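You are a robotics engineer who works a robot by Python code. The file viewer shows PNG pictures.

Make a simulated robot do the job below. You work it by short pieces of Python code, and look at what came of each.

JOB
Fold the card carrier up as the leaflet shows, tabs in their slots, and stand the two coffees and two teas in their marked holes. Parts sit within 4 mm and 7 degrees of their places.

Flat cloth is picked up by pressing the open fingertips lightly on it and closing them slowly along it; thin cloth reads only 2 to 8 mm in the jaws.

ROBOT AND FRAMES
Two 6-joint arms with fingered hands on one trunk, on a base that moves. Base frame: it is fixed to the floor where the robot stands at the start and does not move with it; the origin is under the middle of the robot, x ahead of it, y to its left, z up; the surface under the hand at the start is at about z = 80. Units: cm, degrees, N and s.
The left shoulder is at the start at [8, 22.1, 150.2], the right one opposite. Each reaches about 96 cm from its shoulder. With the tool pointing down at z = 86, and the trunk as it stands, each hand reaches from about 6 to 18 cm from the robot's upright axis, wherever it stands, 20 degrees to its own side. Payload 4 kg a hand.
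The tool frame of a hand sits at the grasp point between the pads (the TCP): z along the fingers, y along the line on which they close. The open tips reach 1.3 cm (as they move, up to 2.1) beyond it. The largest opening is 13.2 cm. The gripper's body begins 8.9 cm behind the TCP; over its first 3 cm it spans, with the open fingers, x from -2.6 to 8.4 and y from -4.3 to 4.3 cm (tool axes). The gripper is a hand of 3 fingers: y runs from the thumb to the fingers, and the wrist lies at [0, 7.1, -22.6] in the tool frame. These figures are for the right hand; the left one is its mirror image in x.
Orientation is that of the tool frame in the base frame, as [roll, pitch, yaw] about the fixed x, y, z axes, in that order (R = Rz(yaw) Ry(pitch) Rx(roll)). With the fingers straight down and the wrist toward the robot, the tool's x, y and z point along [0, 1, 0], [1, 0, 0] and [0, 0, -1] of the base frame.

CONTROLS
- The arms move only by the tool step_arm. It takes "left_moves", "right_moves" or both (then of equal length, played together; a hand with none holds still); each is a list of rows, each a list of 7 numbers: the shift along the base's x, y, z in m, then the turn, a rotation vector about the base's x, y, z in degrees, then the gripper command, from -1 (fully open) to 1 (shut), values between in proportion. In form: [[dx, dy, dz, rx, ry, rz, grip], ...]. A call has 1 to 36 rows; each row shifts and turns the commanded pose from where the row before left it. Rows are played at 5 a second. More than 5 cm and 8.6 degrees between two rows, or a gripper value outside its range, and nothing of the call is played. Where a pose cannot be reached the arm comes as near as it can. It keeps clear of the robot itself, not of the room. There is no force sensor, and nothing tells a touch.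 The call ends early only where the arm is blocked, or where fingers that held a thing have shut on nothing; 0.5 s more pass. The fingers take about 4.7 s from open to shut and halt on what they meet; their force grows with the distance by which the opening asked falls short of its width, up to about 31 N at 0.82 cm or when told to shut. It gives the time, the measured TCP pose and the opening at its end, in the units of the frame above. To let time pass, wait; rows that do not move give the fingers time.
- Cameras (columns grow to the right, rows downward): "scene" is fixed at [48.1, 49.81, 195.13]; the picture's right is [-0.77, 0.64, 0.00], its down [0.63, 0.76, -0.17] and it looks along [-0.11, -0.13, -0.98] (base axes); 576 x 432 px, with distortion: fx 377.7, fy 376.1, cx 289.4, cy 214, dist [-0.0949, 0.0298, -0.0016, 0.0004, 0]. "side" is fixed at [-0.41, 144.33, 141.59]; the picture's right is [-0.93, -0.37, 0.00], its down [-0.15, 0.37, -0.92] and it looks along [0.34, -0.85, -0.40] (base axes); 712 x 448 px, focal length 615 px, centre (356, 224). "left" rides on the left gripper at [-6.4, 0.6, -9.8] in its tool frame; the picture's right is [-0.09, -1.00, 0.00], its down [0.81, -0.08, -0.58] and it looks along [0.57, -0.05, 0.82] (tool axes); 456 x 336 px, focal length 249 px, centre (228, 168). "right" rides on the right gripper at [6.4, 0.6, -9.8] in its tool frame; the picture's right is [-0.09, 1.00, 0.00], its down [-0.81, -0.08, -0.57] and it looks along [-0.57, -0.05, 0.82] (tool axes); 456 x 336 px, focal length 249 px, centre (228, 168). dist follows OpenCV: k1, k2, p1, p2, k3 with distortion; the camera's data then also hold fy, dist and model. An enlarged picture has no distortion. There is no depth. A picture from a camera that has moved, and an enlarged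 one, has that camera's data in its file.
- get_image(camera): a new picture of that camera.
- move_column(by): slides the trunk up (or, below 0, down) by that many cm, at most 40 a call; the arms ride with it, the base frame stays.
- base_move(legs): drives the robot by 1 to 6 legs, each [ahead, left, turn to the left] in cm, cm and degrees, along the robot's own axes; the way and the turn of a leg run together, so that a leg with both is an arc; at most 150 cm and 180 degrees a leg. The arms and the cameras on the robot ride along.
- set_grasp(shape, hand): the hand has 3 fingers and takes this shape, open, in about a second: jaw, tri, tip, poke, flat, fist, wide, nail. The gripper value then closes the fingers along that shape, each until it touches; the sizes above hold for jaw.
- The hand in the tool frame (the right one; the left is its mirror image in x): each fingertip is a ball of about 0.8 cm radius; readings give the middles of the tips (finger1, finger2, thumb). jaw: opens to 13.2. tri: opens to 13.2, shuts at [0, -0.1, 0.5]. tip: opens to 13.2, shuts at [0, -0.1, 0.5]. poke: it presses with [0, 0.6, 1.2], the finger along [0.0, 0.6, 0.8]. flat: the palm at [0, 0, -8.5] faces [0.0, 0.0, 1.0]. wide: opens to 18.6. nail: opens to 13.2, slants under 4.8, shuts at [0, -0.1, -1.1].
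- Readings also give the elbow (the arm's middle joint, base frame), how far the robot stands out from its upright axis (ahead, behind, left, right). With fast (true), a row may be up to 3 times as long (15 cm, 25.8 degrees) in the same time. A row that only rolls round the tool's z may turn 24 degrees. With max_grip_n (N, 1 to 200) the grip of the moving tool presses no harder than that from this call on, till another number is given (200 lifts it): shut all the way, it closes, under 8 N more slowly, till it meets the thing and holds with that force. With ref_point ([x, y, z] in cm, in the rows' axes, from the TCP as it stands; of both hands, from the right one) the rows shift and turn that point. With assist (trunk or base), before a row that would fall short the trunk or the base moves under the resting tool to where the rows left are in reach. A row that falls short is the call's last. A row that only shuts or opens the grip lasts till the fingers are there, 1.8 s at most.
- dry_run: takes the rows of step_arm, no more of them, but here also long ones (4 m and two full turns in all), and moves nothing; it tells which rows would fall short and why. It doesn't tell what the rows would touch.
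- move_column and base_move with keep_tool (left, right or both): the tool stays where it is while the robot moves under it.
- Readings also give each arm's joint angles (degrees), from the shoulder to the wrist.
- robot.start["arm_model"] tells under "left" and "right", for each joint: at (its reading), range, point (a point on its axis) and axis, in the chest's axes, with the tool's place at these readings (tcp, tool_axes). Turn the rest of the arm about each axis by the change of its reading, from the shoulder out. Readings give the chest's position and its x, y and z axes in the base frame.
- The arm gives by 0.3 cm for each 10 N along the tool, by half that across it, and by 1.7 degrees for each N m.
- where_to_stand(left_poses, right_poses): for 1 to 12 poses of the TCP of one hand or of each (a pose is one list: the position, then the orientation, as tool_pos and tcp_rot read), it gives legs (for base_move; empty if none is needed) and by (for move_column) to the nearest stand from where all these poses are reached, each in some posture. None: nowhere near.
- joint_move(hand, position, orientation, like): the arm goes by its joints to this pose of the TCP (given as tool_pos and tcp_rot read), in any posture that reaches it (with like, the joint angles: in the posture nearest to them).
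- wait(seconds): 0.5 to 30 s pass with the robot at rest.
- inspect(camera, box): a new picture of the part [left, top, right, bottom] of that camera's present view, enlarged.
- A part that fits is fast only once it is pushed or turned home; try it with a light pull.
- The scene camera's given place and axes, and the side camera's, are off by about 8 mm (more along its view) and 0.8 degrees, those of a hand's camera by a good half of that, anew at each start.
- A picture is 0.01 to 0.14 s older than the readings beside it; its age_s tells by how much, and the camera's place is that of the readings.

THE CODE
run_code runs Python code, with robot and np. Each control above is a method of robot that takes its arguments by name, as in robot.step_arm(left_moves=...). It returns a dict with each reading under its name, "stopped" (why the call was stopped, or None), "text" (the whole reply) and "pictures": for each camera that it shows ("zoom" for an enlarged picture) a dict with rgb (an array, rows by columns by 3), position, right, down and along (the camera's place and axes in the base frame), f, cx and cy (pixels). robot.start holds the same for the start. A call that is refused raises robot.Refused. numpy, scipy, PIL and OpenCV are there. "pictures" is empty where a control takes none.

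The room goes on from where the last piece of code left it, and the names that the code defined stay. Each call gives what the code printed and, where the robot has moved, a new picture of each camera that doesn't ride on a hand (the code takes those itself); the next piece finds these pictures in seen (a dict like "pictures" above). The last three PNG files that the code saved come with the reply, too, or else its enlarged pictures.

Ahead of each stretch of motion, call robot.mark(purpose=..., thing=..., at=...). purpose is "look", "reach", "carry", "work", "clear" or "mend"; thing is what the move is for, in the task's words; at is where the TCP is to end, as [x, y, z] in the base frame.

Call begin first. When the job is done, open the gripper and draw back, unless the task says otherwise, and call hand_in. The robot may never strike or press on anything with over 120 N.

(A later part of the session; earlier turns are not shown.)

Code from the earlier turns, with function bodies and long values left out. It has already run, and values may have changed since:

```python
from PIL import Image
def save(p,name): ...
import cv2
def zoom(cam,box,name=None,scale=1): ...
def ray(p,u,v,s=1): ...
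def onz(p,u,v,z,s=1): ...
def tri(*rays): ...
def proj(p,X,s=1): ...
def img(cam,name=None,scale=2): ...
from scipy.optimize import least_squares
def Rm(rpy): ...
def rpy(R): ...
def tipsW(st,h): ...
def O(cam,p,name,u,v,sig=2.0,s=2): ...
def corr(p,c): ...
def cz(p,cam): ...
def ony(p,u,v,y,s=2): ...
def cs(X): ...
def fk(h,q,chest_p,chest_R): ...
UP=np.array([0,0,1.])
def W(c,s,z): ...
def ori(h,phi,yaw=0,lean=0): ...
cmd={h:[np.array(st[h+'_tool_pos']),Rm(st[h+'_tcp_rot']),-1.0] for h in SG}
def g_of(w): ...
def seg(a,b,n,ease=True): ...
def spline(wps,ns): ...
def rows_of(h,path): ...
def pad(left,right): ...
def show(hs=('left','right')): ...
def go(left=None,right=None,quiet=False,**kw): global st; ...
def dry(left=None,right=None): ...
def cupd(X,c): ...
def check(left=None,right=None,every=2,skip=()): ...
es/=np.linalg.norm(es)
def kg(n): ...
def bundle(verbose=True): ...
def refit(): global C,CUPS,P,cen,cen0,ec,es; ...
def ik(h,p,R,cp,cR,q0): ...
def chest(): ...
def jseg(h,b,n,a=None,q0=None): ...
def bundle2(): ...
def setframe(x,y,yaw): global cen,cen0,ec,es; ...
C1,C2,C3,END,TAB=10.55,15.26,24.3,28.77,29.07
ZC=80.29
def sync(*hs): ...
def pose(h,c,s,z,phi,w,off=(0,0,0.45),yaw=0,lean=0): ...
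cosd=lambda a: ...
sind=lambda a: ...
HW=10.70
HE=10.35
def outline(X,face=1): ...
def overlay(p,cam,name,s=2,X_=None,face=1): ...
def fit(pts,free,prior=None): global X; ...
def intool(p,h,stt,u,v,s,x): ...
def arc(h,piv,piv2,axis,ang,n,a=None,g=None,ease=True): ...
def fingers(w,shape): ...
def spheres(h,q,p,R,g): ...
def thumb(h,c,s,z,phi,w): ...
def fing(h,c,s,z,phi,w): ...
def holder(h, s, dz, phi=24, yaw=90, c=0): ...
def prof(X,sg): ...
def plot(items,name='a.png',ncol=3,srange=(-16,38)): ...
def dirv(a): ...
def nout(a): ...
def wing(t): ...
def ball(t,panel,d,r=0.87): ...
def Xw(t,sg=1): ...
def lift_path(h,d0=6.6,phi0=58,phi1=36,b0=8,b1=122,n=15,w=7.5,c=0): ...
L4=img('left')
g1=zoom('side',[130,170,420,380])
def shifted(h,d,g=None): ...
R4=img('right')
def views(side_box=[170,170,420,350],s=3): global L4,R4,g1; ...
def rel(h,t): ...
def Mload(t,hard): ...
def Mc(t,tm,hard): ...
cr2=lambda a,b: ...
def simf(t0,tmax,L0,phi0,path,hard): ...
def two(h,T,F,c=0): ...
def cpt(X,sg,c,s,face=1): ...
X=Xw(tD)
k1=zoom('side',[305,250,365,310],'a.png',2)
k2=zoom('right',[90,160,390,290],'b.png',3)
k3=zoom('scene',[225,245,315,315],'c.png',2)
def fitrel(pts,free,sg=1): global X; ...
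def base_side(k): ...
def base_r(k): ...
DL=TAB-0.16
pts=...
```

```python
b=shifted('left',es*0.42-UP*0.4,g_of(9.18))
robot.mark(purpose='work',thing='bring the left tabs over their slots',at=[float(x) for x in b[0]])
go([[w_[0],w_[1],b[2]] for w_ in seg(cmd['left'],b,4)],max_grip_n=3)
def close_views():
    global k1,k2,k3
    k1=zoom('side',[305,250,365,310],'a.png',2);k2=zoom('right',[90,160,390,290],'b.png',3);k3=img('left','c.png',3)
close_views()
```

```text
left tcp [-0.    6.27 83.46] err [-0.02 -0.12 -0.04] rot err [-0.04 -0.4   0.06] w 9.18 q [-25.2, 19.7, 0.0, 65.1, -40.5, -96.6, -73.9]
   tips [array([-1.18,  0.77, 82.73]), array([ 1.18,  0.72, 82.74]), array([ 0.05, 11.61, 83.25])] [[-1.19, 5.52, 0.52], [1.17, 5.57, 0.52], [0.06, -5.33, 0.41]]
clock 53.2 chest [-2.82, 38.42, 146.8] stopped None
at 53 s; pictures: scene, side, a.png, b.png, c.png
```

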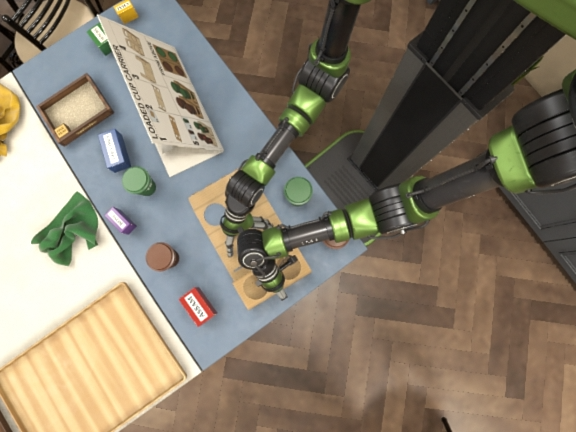

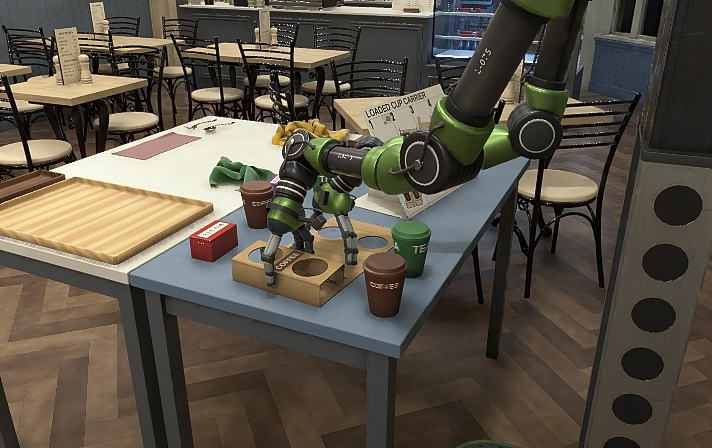

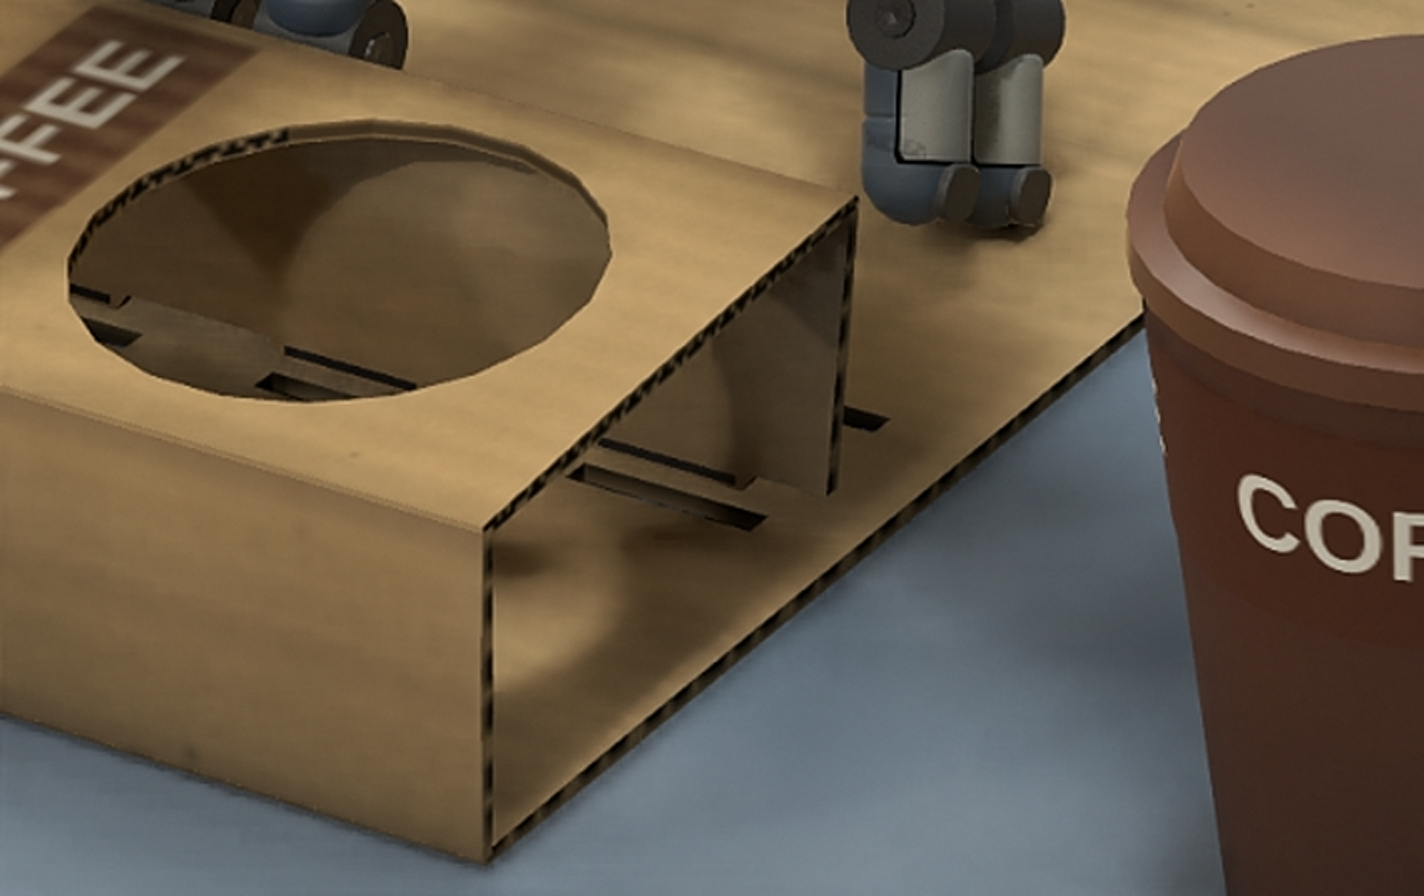

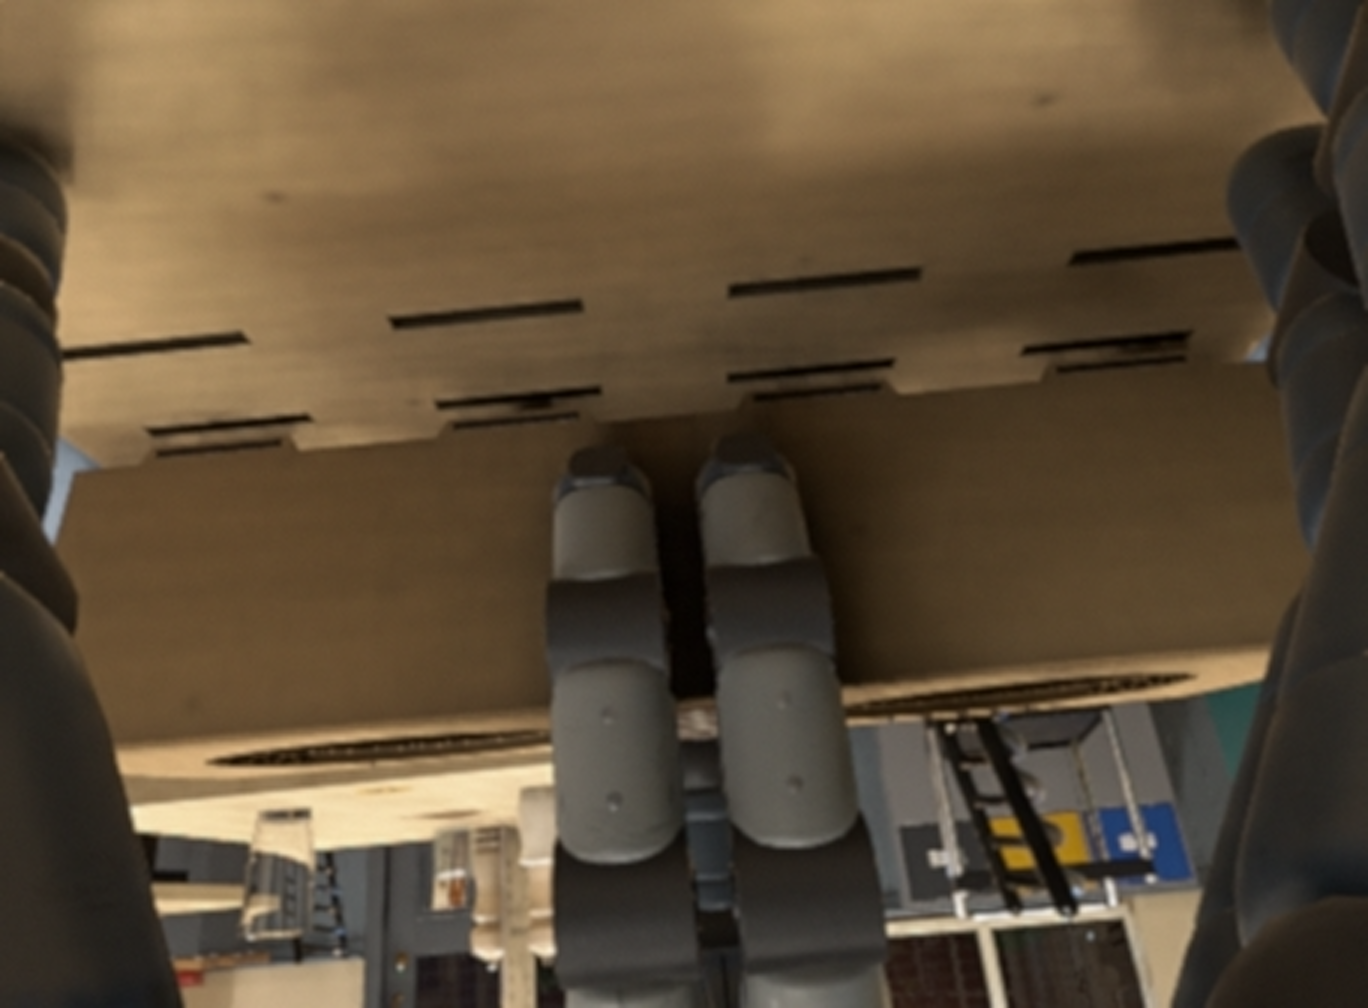

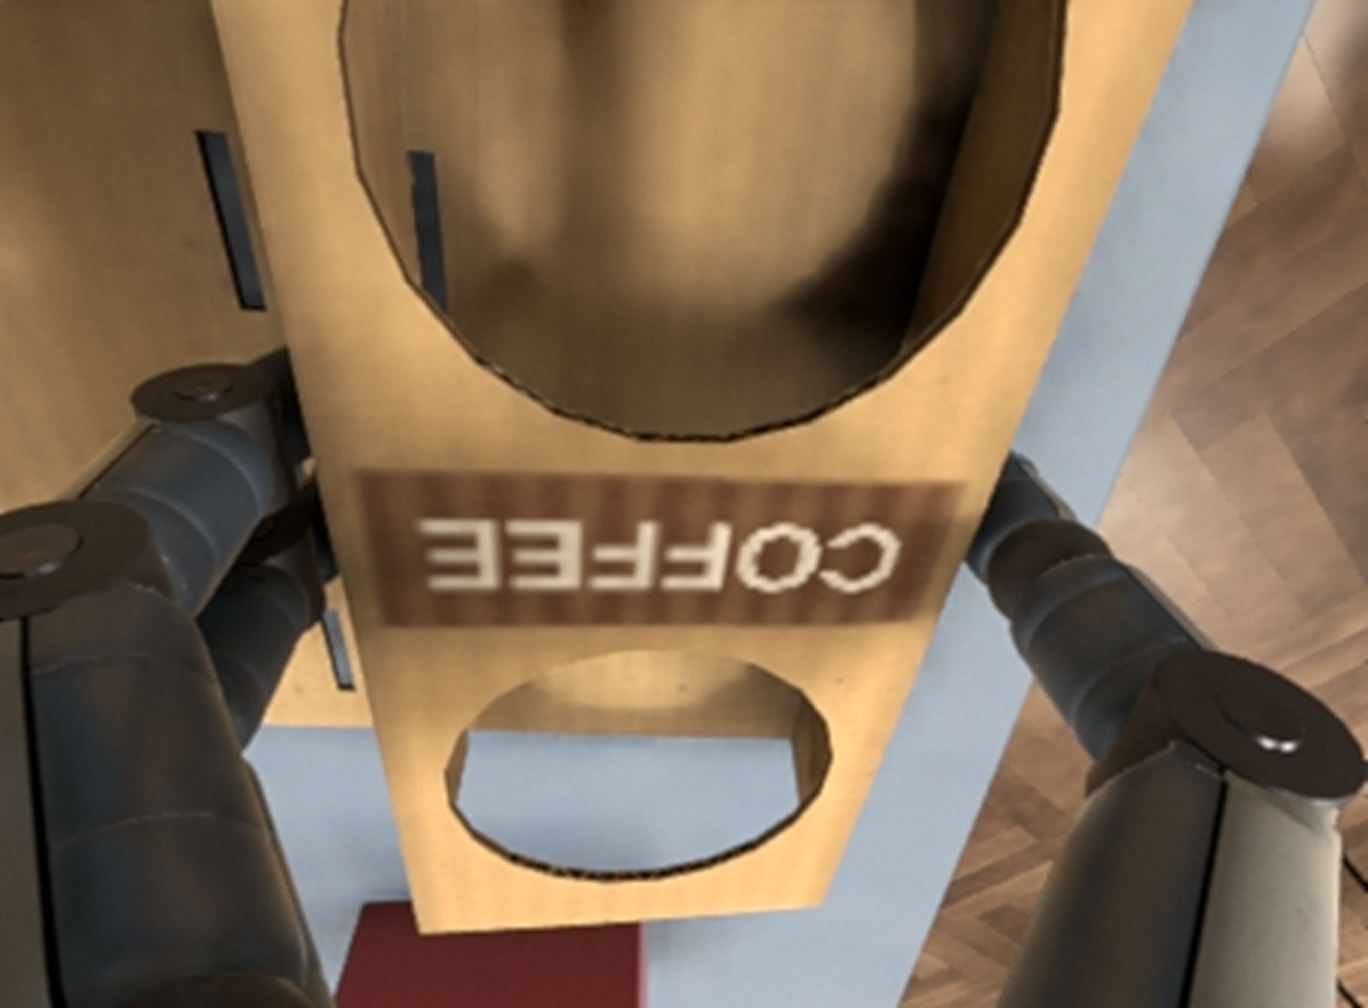

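```python
pts=base_side(k1)+[(a,b_,c_,(uv[0]-1,uv[1]-2),m) for a,b_,c_,uv,m in base_r(k2)]+[(k1,'side',2,(830,494),(1,-HE,END,0)),(k1,'side',2,(855,202),(1,-HW,C3,0)),(k1,'side',2,(488,530),(1,-HW,C2,0)),(k1,'side',2,(350,369),(1,-2.6,DL,1)),(k1,'side',2,(667,461),(1,-7.8,DL,1)),
(k2,'right',3,(219,447),(1,7.8,DL,-1)),(k2,'right',3,(516,420),(1,2.6,DL,-1)),(k2,'right',3,(817,392),(1,-2.6,DL,-1)),(k2,'right',3,(1122,363),(1,-7.8,DL,-1)),
(k3,'left',3,(408,150),(1,-4.09,1.416,1)),(k3,'left',3,(434,152),(1,-4.09,1.836,1)),(k3,'left',3,(196,129),(-1,-4.09,1.836,1)),(k3,'left',3,(223,131),(-1,-4.09,1.416,1)),(k3,'left',3,(416,181),(1,-3.77,TAB,1))]
fitrel(pts,[3,4,5])
tip=cs(cpt(X,1,0,TAB,0));ds=float(np.clip((1.62-tip[1])/0.8,-.3,.3));dz=tip[2]-ZC;print(ds,dz)
b1=shifted('left',es*ds-UP*dz*0.4);b2=shifted('left',es*ds-UP*(dz+0.35))
robot.mark(purpose='work',thing='press the left tabs into their slots',at=[float(x) for x in b2[0]])
go(spline([cmd['left'],b1,b2],[2,4]));close_views()
```

```text
X [50.85 40.74 -8.96 91.84 84.59 94.87  0.    0.    0.  ] off [-0.03 -0.12  0.01 -0.   -0.08 -0.09  0.09 -0.12  0.06] res [0.02 0.01 0.03 0.08 0.01 0.03 0.03 0.01 0.02 0.01 0.03 0.04 0.04 0.03 0.01 0.02 0.01 0.01 0.03 0.   0.02 0.02 0.02 0.04]
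c2 [ 0.   10.4  84.89] c3 [ 0.    1.38 85.45] tab tip [-0.    1.48 80.68]
0.16944152732511597 0.39105488650623954
left tcp [ 0.06  6.55 82.74] err [ 0.06 -0.02 -0.02] rot err [-0.14 -0.38  0.06] w 9.19 q [-25.0, 19.8, 0.0, 63.8, -40.4, -95.5, -73.2]
   tips [array([-1.11,  1.13, 82.04]), array([ 1.3 ,  1.16, 82.06]), array([ 0.06, 12.07, 82.58])] [[-1.18, 5.44, 0.5], [1.23, 5.41, 0.5], [0.0, -5.51, 0.35]]
clock 54.7 chest [-2.79, 38.41, 146.81] stopped None
at 55 s; pictures: scene, side, a.png, b.png, c.png
```

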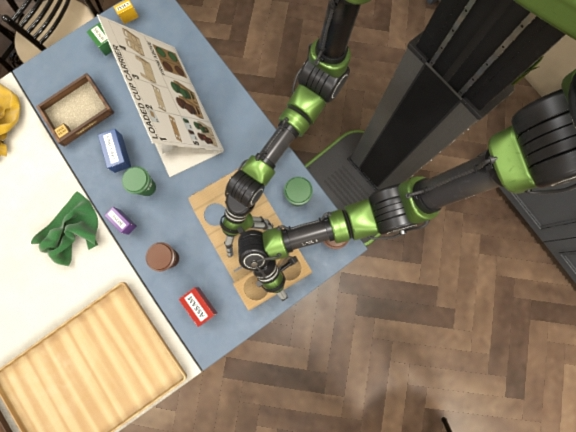

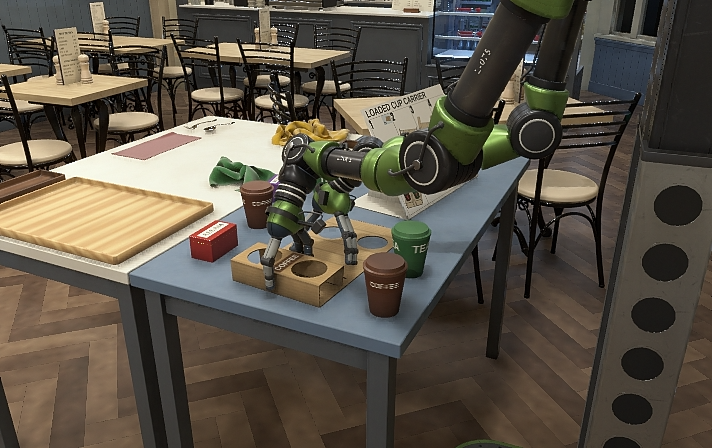

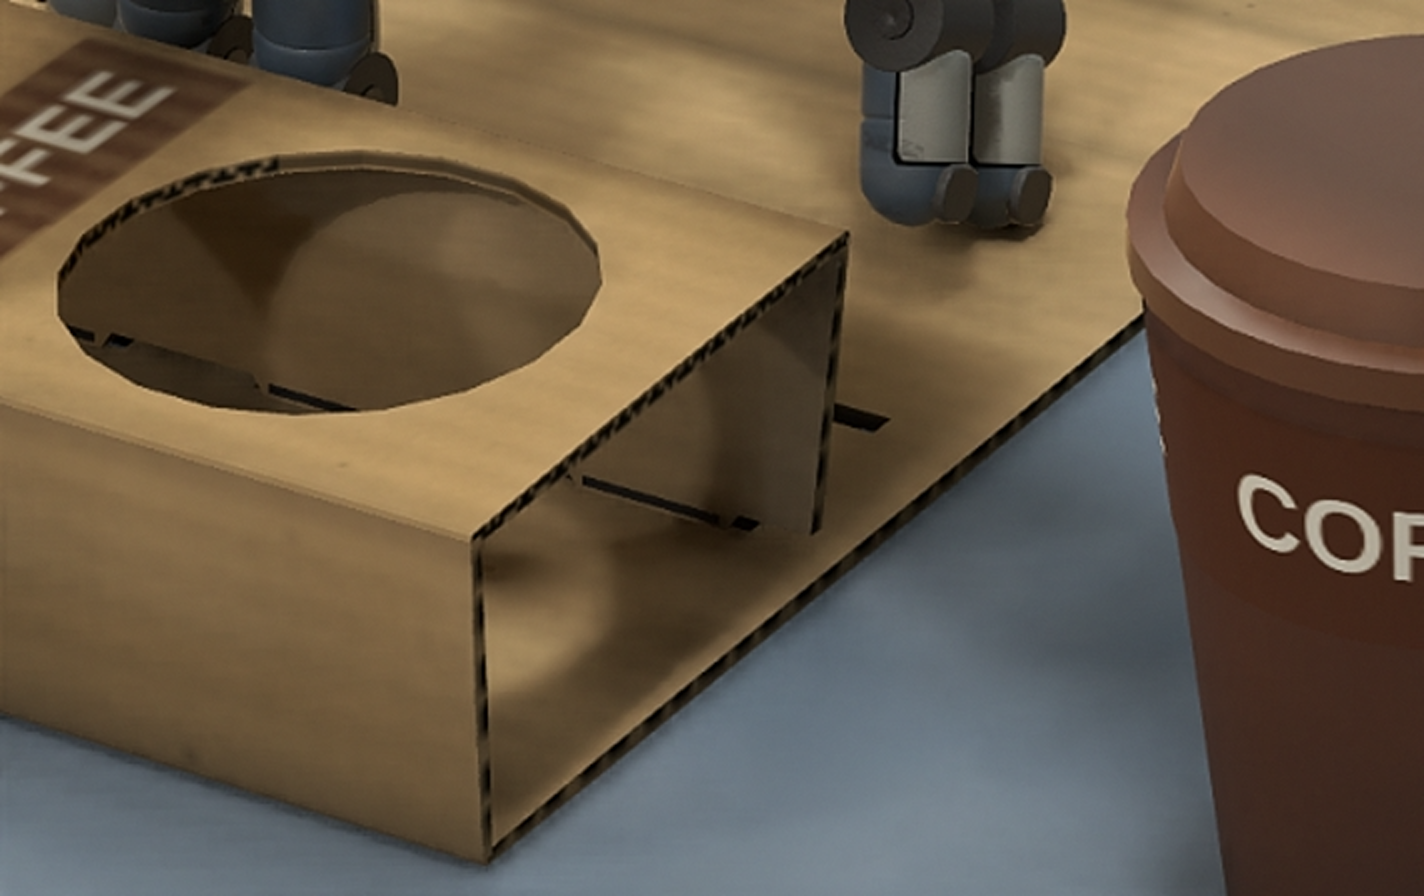

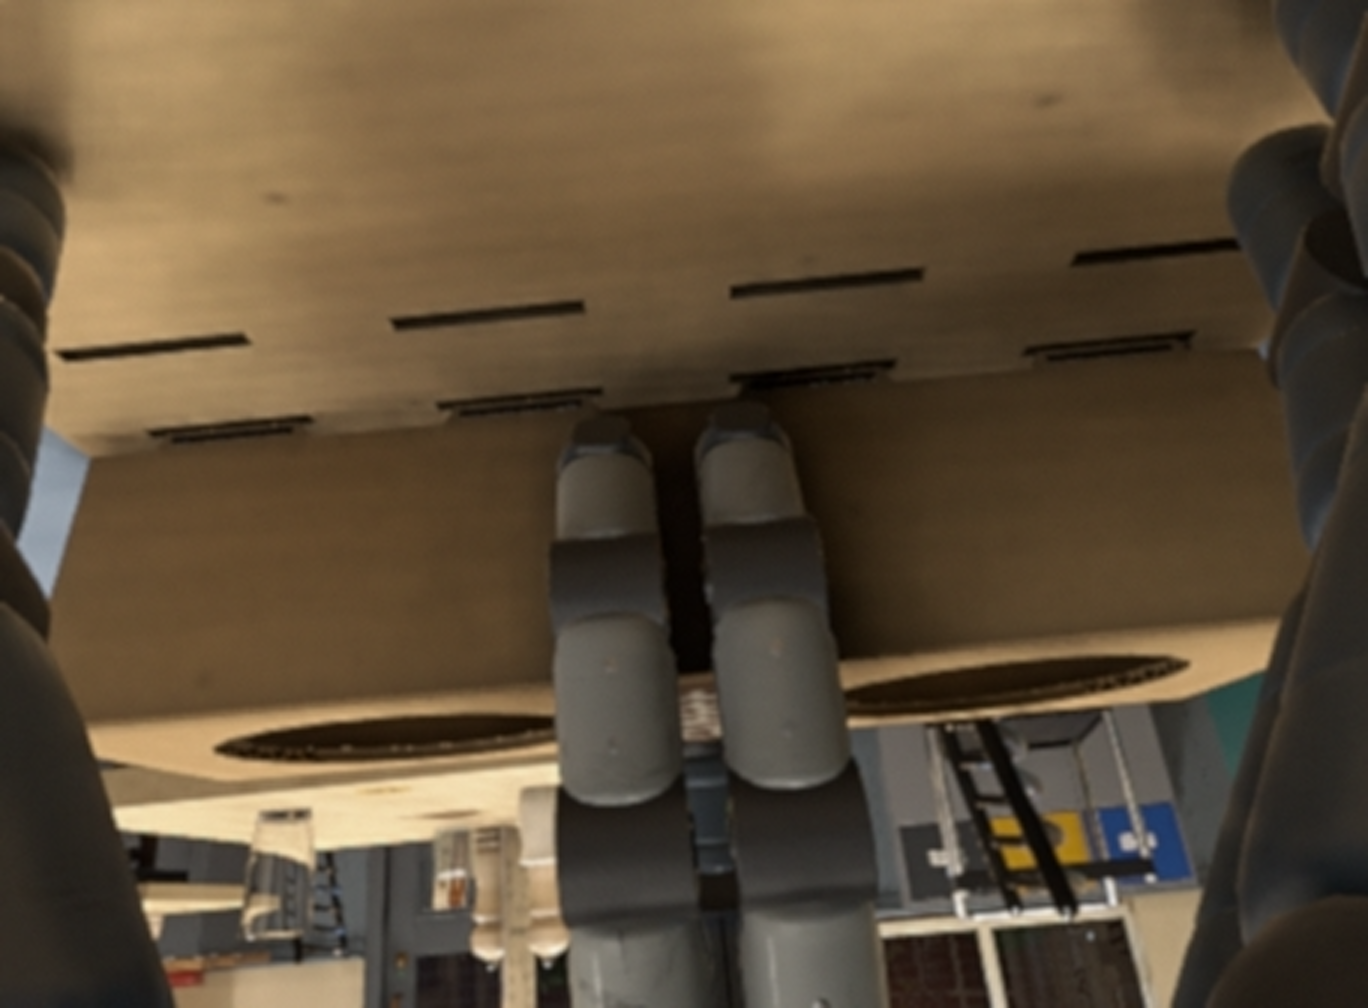

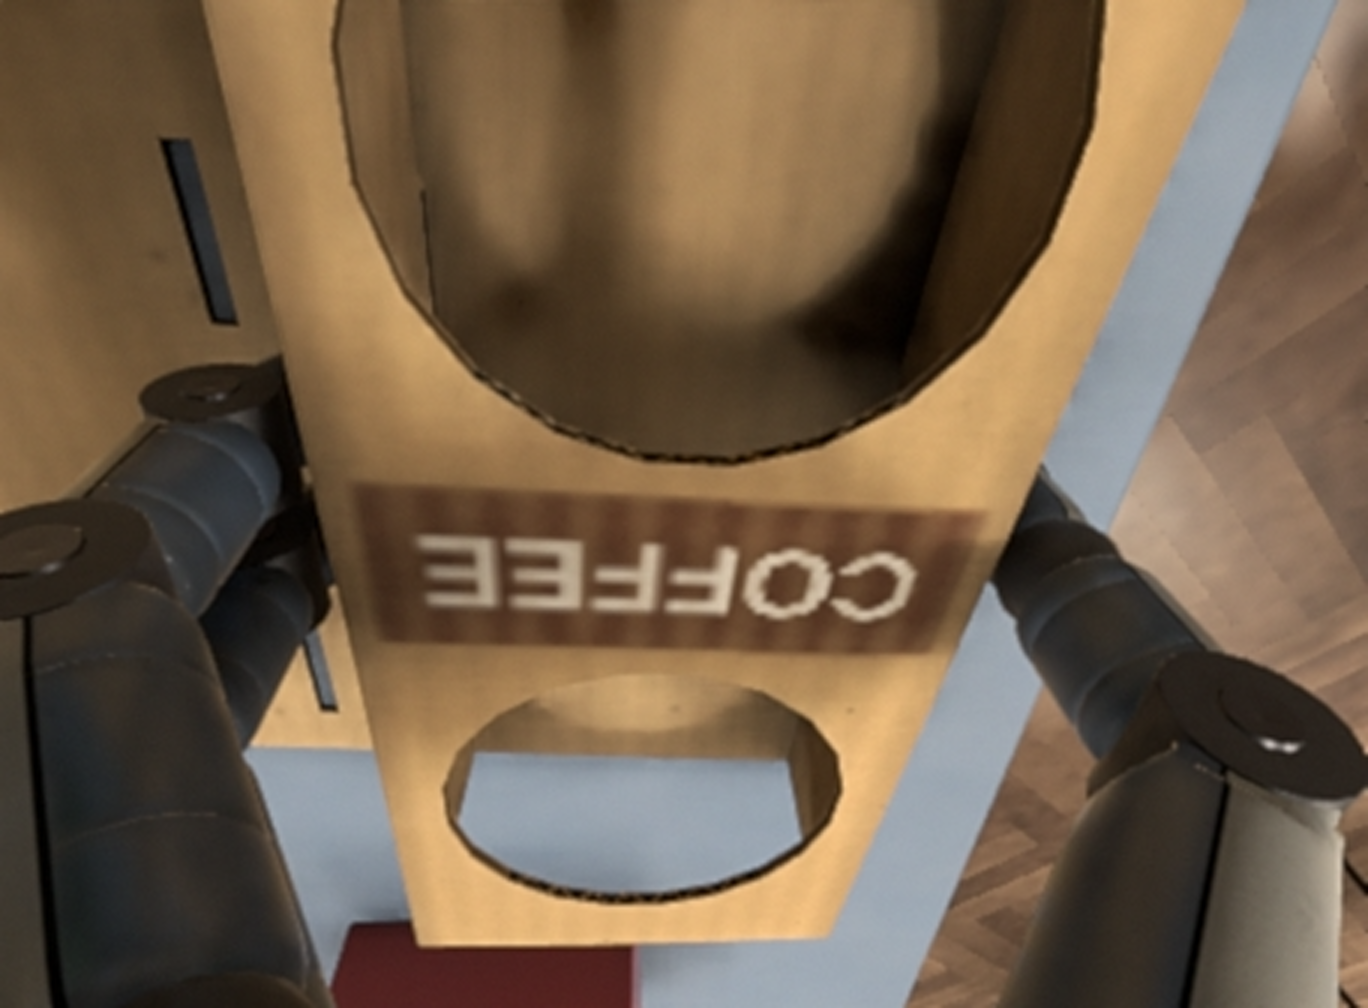

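```python
pts=base_side(k1)+[(a,b_,c_,(uv[0],uv[1]-1),m) for a,b_,c_,uv,m in base_r(k2)]+[(k1,'side',2,(815,534),(1,-HE,END,0)),(k1,'side',2,(845,238),(1,-HW,C3,0)),(k1,'side',2,(478,540),(1,-HW,C2,0)),(k1,'side',2,(650,500),(1,-7.8,DL,1)),
(k2,'right',3,(233,434),(1,7.8,DL,-1)),(k2,'right',3,(520,408),(1,2.6,DL,-1)),(k2,'right',3,(1113,352),(1,-7.8,DL,-1)),(k2,'right',3,(90,457),(1,HE,END,-1)),
(k3,'left',3,(161,139),(-1,-4.09,1.836,1)),(k3,'left',3,(190,139),(-1,-4.09,1.416,1)),(k3,'left',3,(238,324),(-1,-1.11,1.416,1)),(k3,'left',3,(426,188),(1,-3.77,TAB,1))]
fitrel(pts,[3,4,5])
k4=zoom('left',[100,20,180,120]);im=np.clip((np.asarray(k4['rgb'])/255.)**0.6*255,0,255).astype('uint8');Image.fromarray(cv2.resize(im,None,fx=2,fy=2,interpolation=cv2.INTER_CUBIC)).save('a.png')
im=np.asarray(k1['rgb'])[200:290,260:440];im=np.clip((im/255.)**0.55*300,0,255).astype('uint8');Image.fromarray(cv2.resize(im,None,fx=7,fy=7,interpolation=cv2.INTER_CUBIC)).save('b.png')
```

```text
X [50.85 40.74 -8.96 88.49 90.56 94.23  0.    0.    0.  ] off [-0.04 -0.09  0.03 -0.   -0.07 -0.1  -0.11 -0.15  0.18] res [0.02 0.01 0.03 0.07 0.01 0.02 0.04 0.03 0.01 0.01 0.02 0.04 0.05 0.03 0.03 0.02 0.06 0.02 0.02 0.02 0.05 0.05]
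c2 [-0.   10.67 84.89] c3 [-0.    1.64 85.04] tab tip [ 0.    1.91 80.28]
at 55 s; pictures: a.png, b.png
```

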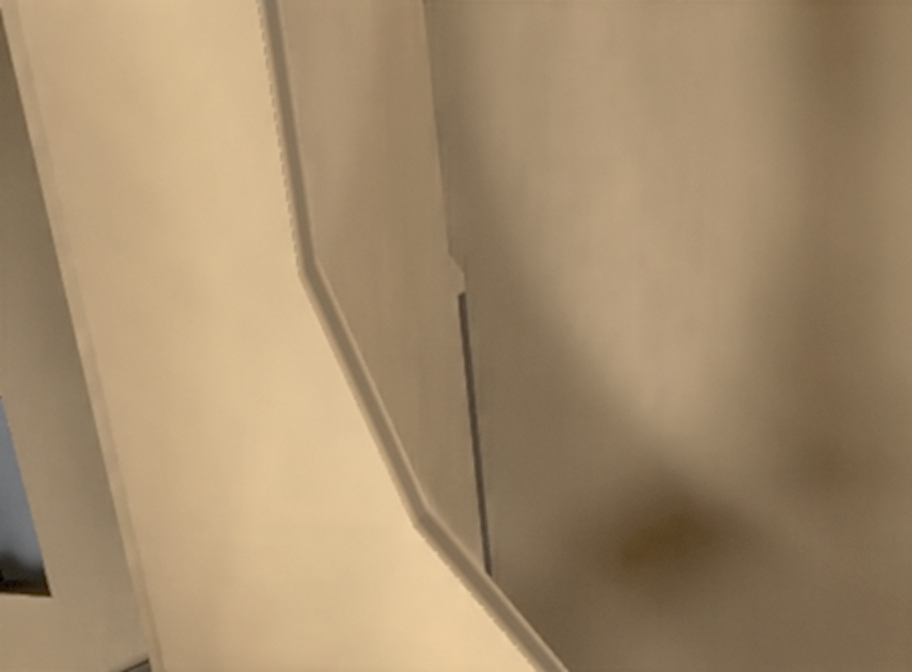

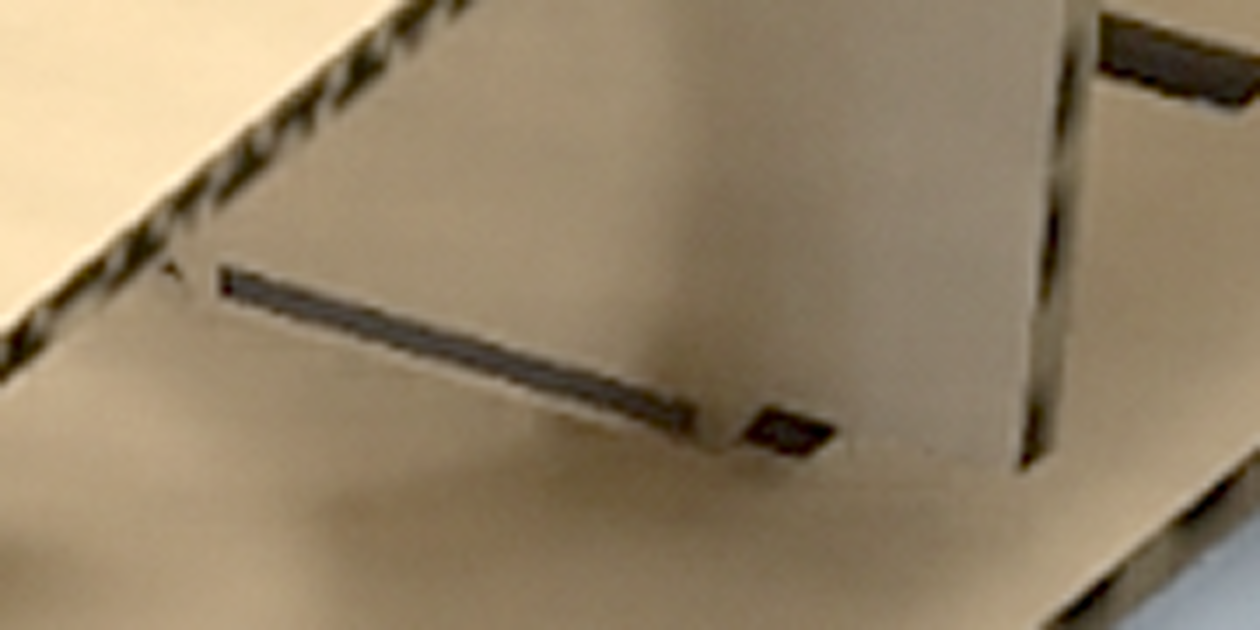

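```python
def bright(p,name,s=2,crop=None,gam=0.6):
    im=np.asarray(p['rgb'])
    if crop: im=im[crop[1]:crop[3],crop[0]:crop[2]]
    im=np.clip((im/255.)**gam*280,0,255).astype('uint8');Image.fromarray(cv2.resize(im,None,fx=s,fy=s,interpolation=cv2.INTER_CUBIC)).save(name)
def close_views():
    global k1,k2,k3
    k1=zoom('side',[305,250,365,310]);bright(k1,'a.png');k2=zoom('right',[90,160,390,290],'b.png',3);k3=zoom('left',[40,20,200,140]);bright(k3,'c.png')
b=shifted('left',-es*0.28)
robot.mark(purpose='work',thing='press the left tabs into their slots',at=[float(x) for x in b[0]])
go(seg(cmd['left'],b,3));close_views()
```

```text
left tcp [ 0.    6.29 82.73] err [ 0.    0.01 -0.03] rot err [-0.04 -0.4   0.06] w 9.15 q [-25.2, 19.9, 0.0, 63.5, -40.4, -95.6, -73.1]
   tips [array([-1.2 ,  1.02, 82.02]), array([ 1.15,  1.02, 81.94]), array([-0.  , 11.81, 82.58])] [[-1.21, 5.29, 0.51], [1.14, 5.3, 0.6], [0.0, -5.51, 0.35]]
clock 55.9 chest [-2.78, 38.59, 146.79] stopped None
at 56 s; pictures: scene, side, a.png, b.png, c.png
```

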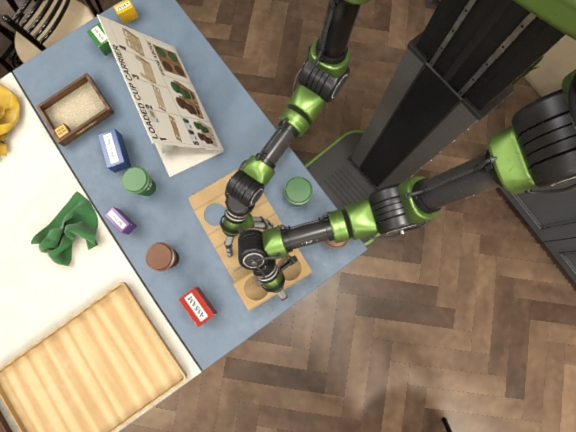

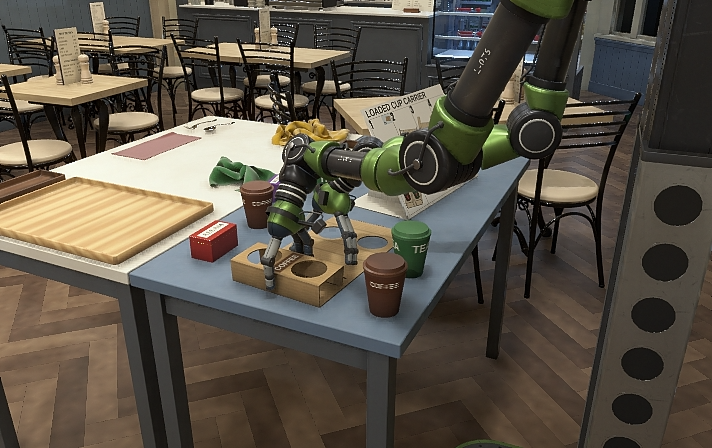

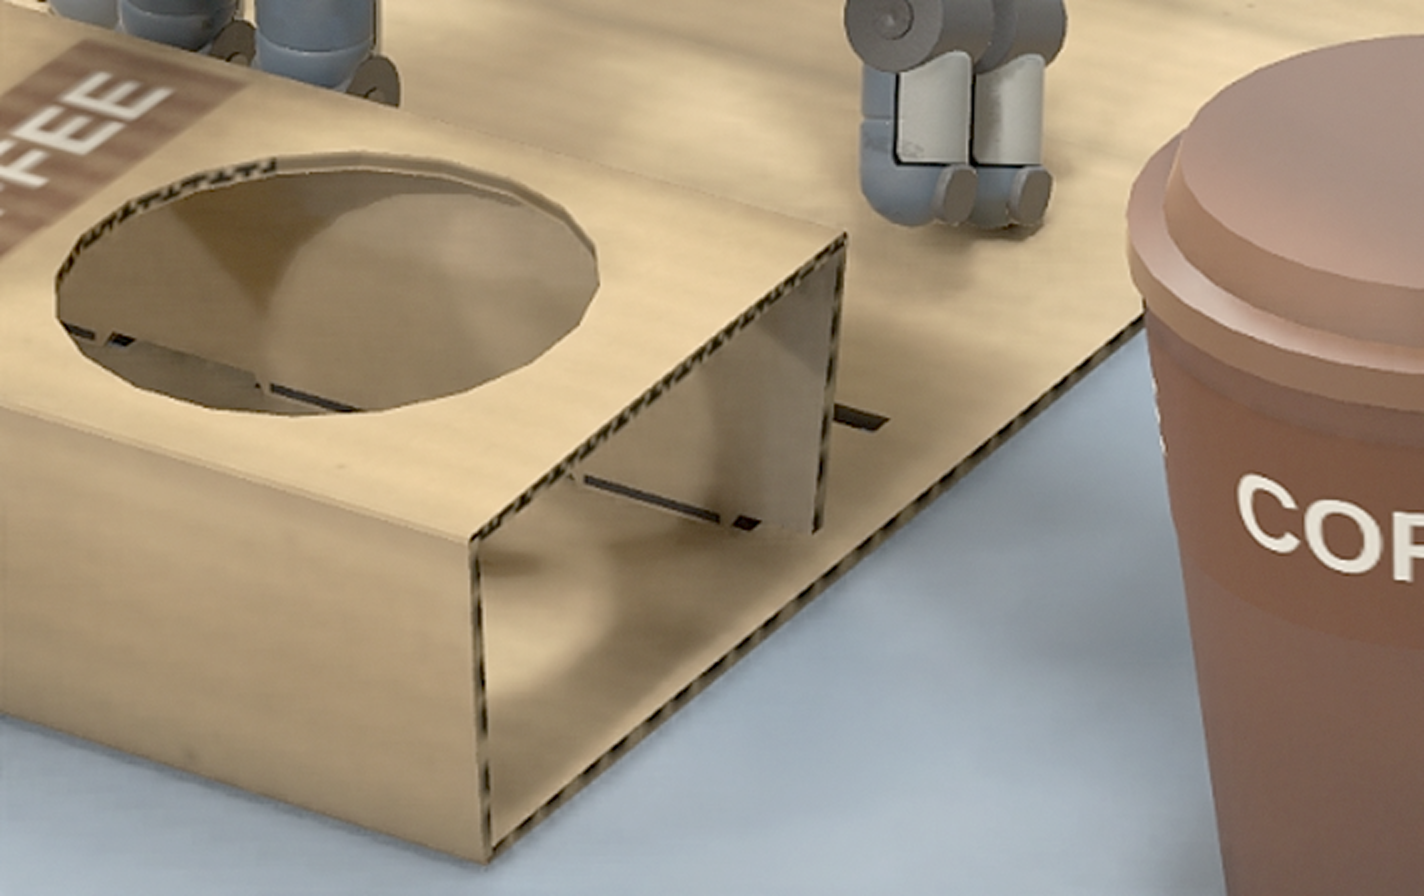

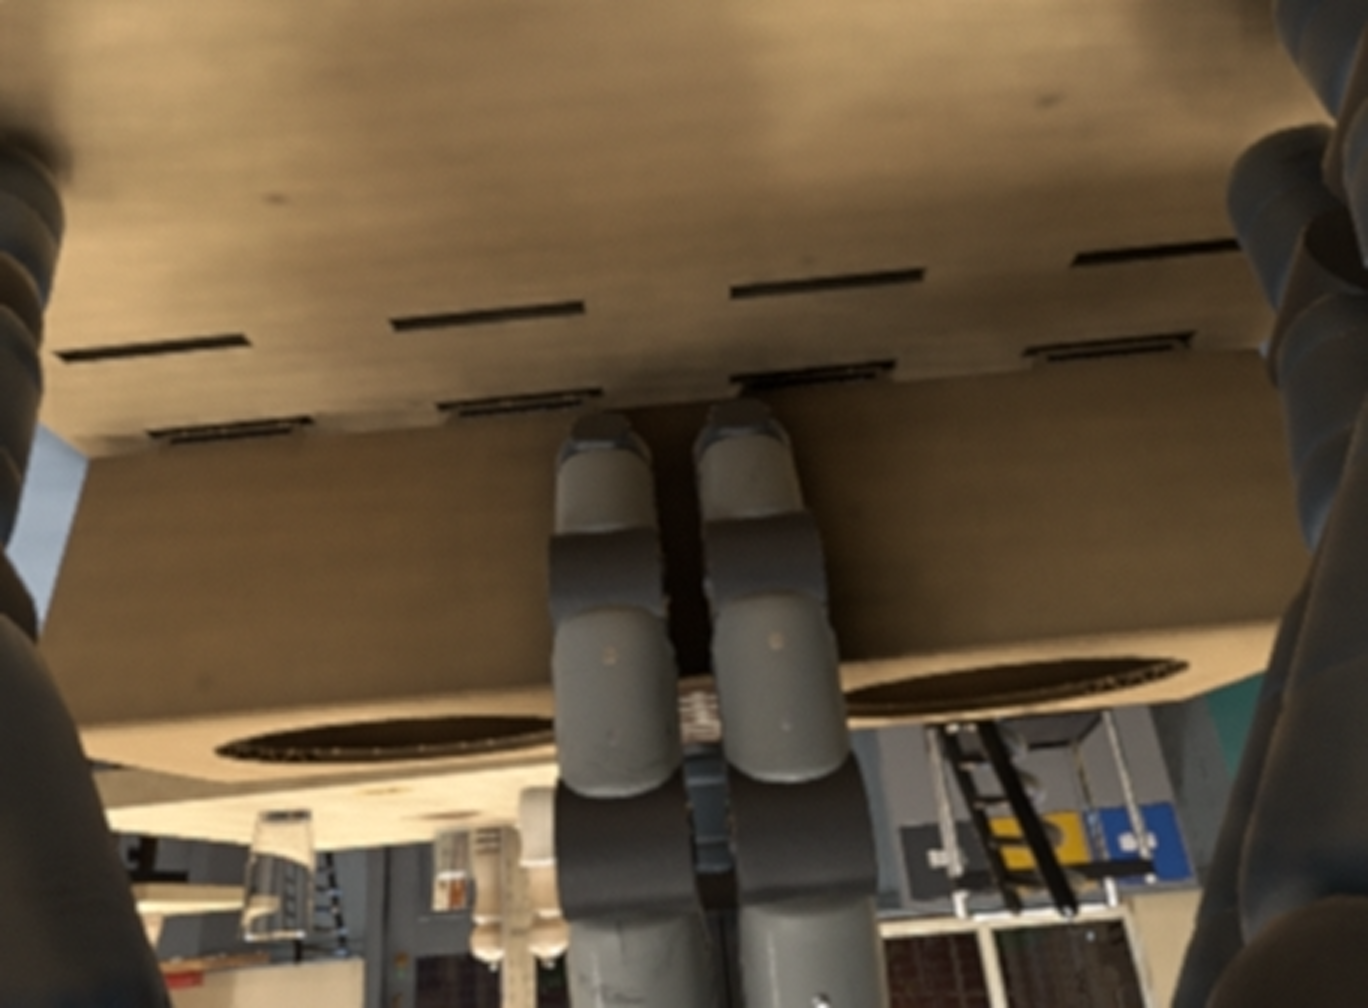

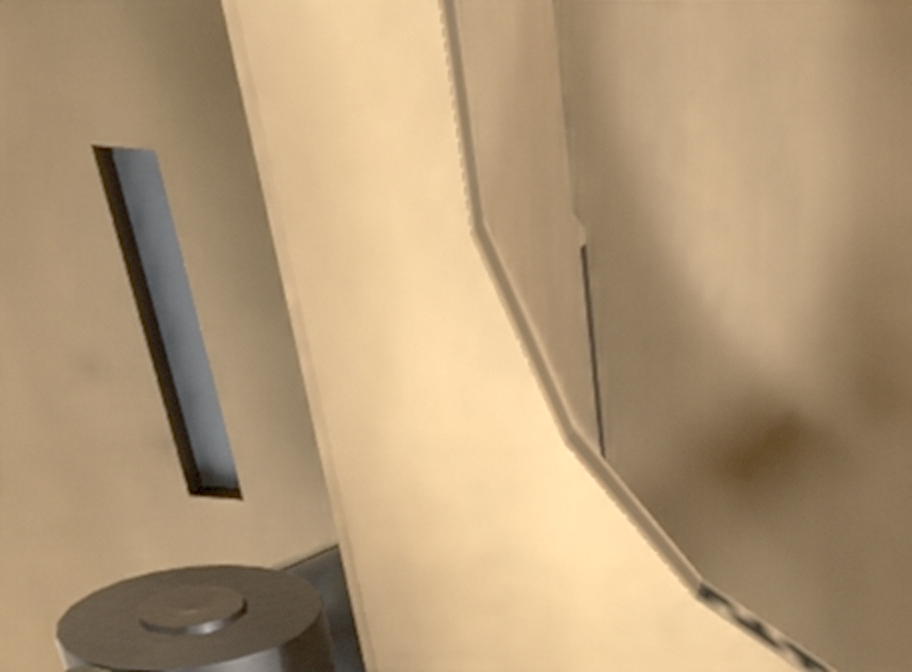

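```python
b=shifted('left',-es*0.18+UP*0.08)
go(seg(cmd['left'],b,3));close_views()
```

```text
left tcp [-0.05  6.01 82.88] err [-0.07 -0.09  0.04] rot err [-0.14 -0.38 -0.04] w 9.33 q [-25.5, 20.0, 0.0, 63.5, -40.3, -95.8, -72.9]
   tips [array([-1.33,  0.64, 82.07]), array([ 1.09,  0.61, 82.16]), array([-0.03, 11.61, 82.73])] [[-1.28, 5.39, 0.61], [1.14, 5.42, 0.54], [0.02, -5.59, 0.35]]
clock 57.1 chest [-2.78, 38.61, 146.79] stopped None
at 57 s; pictures: scene, side, a.png, b.png, c.png
```

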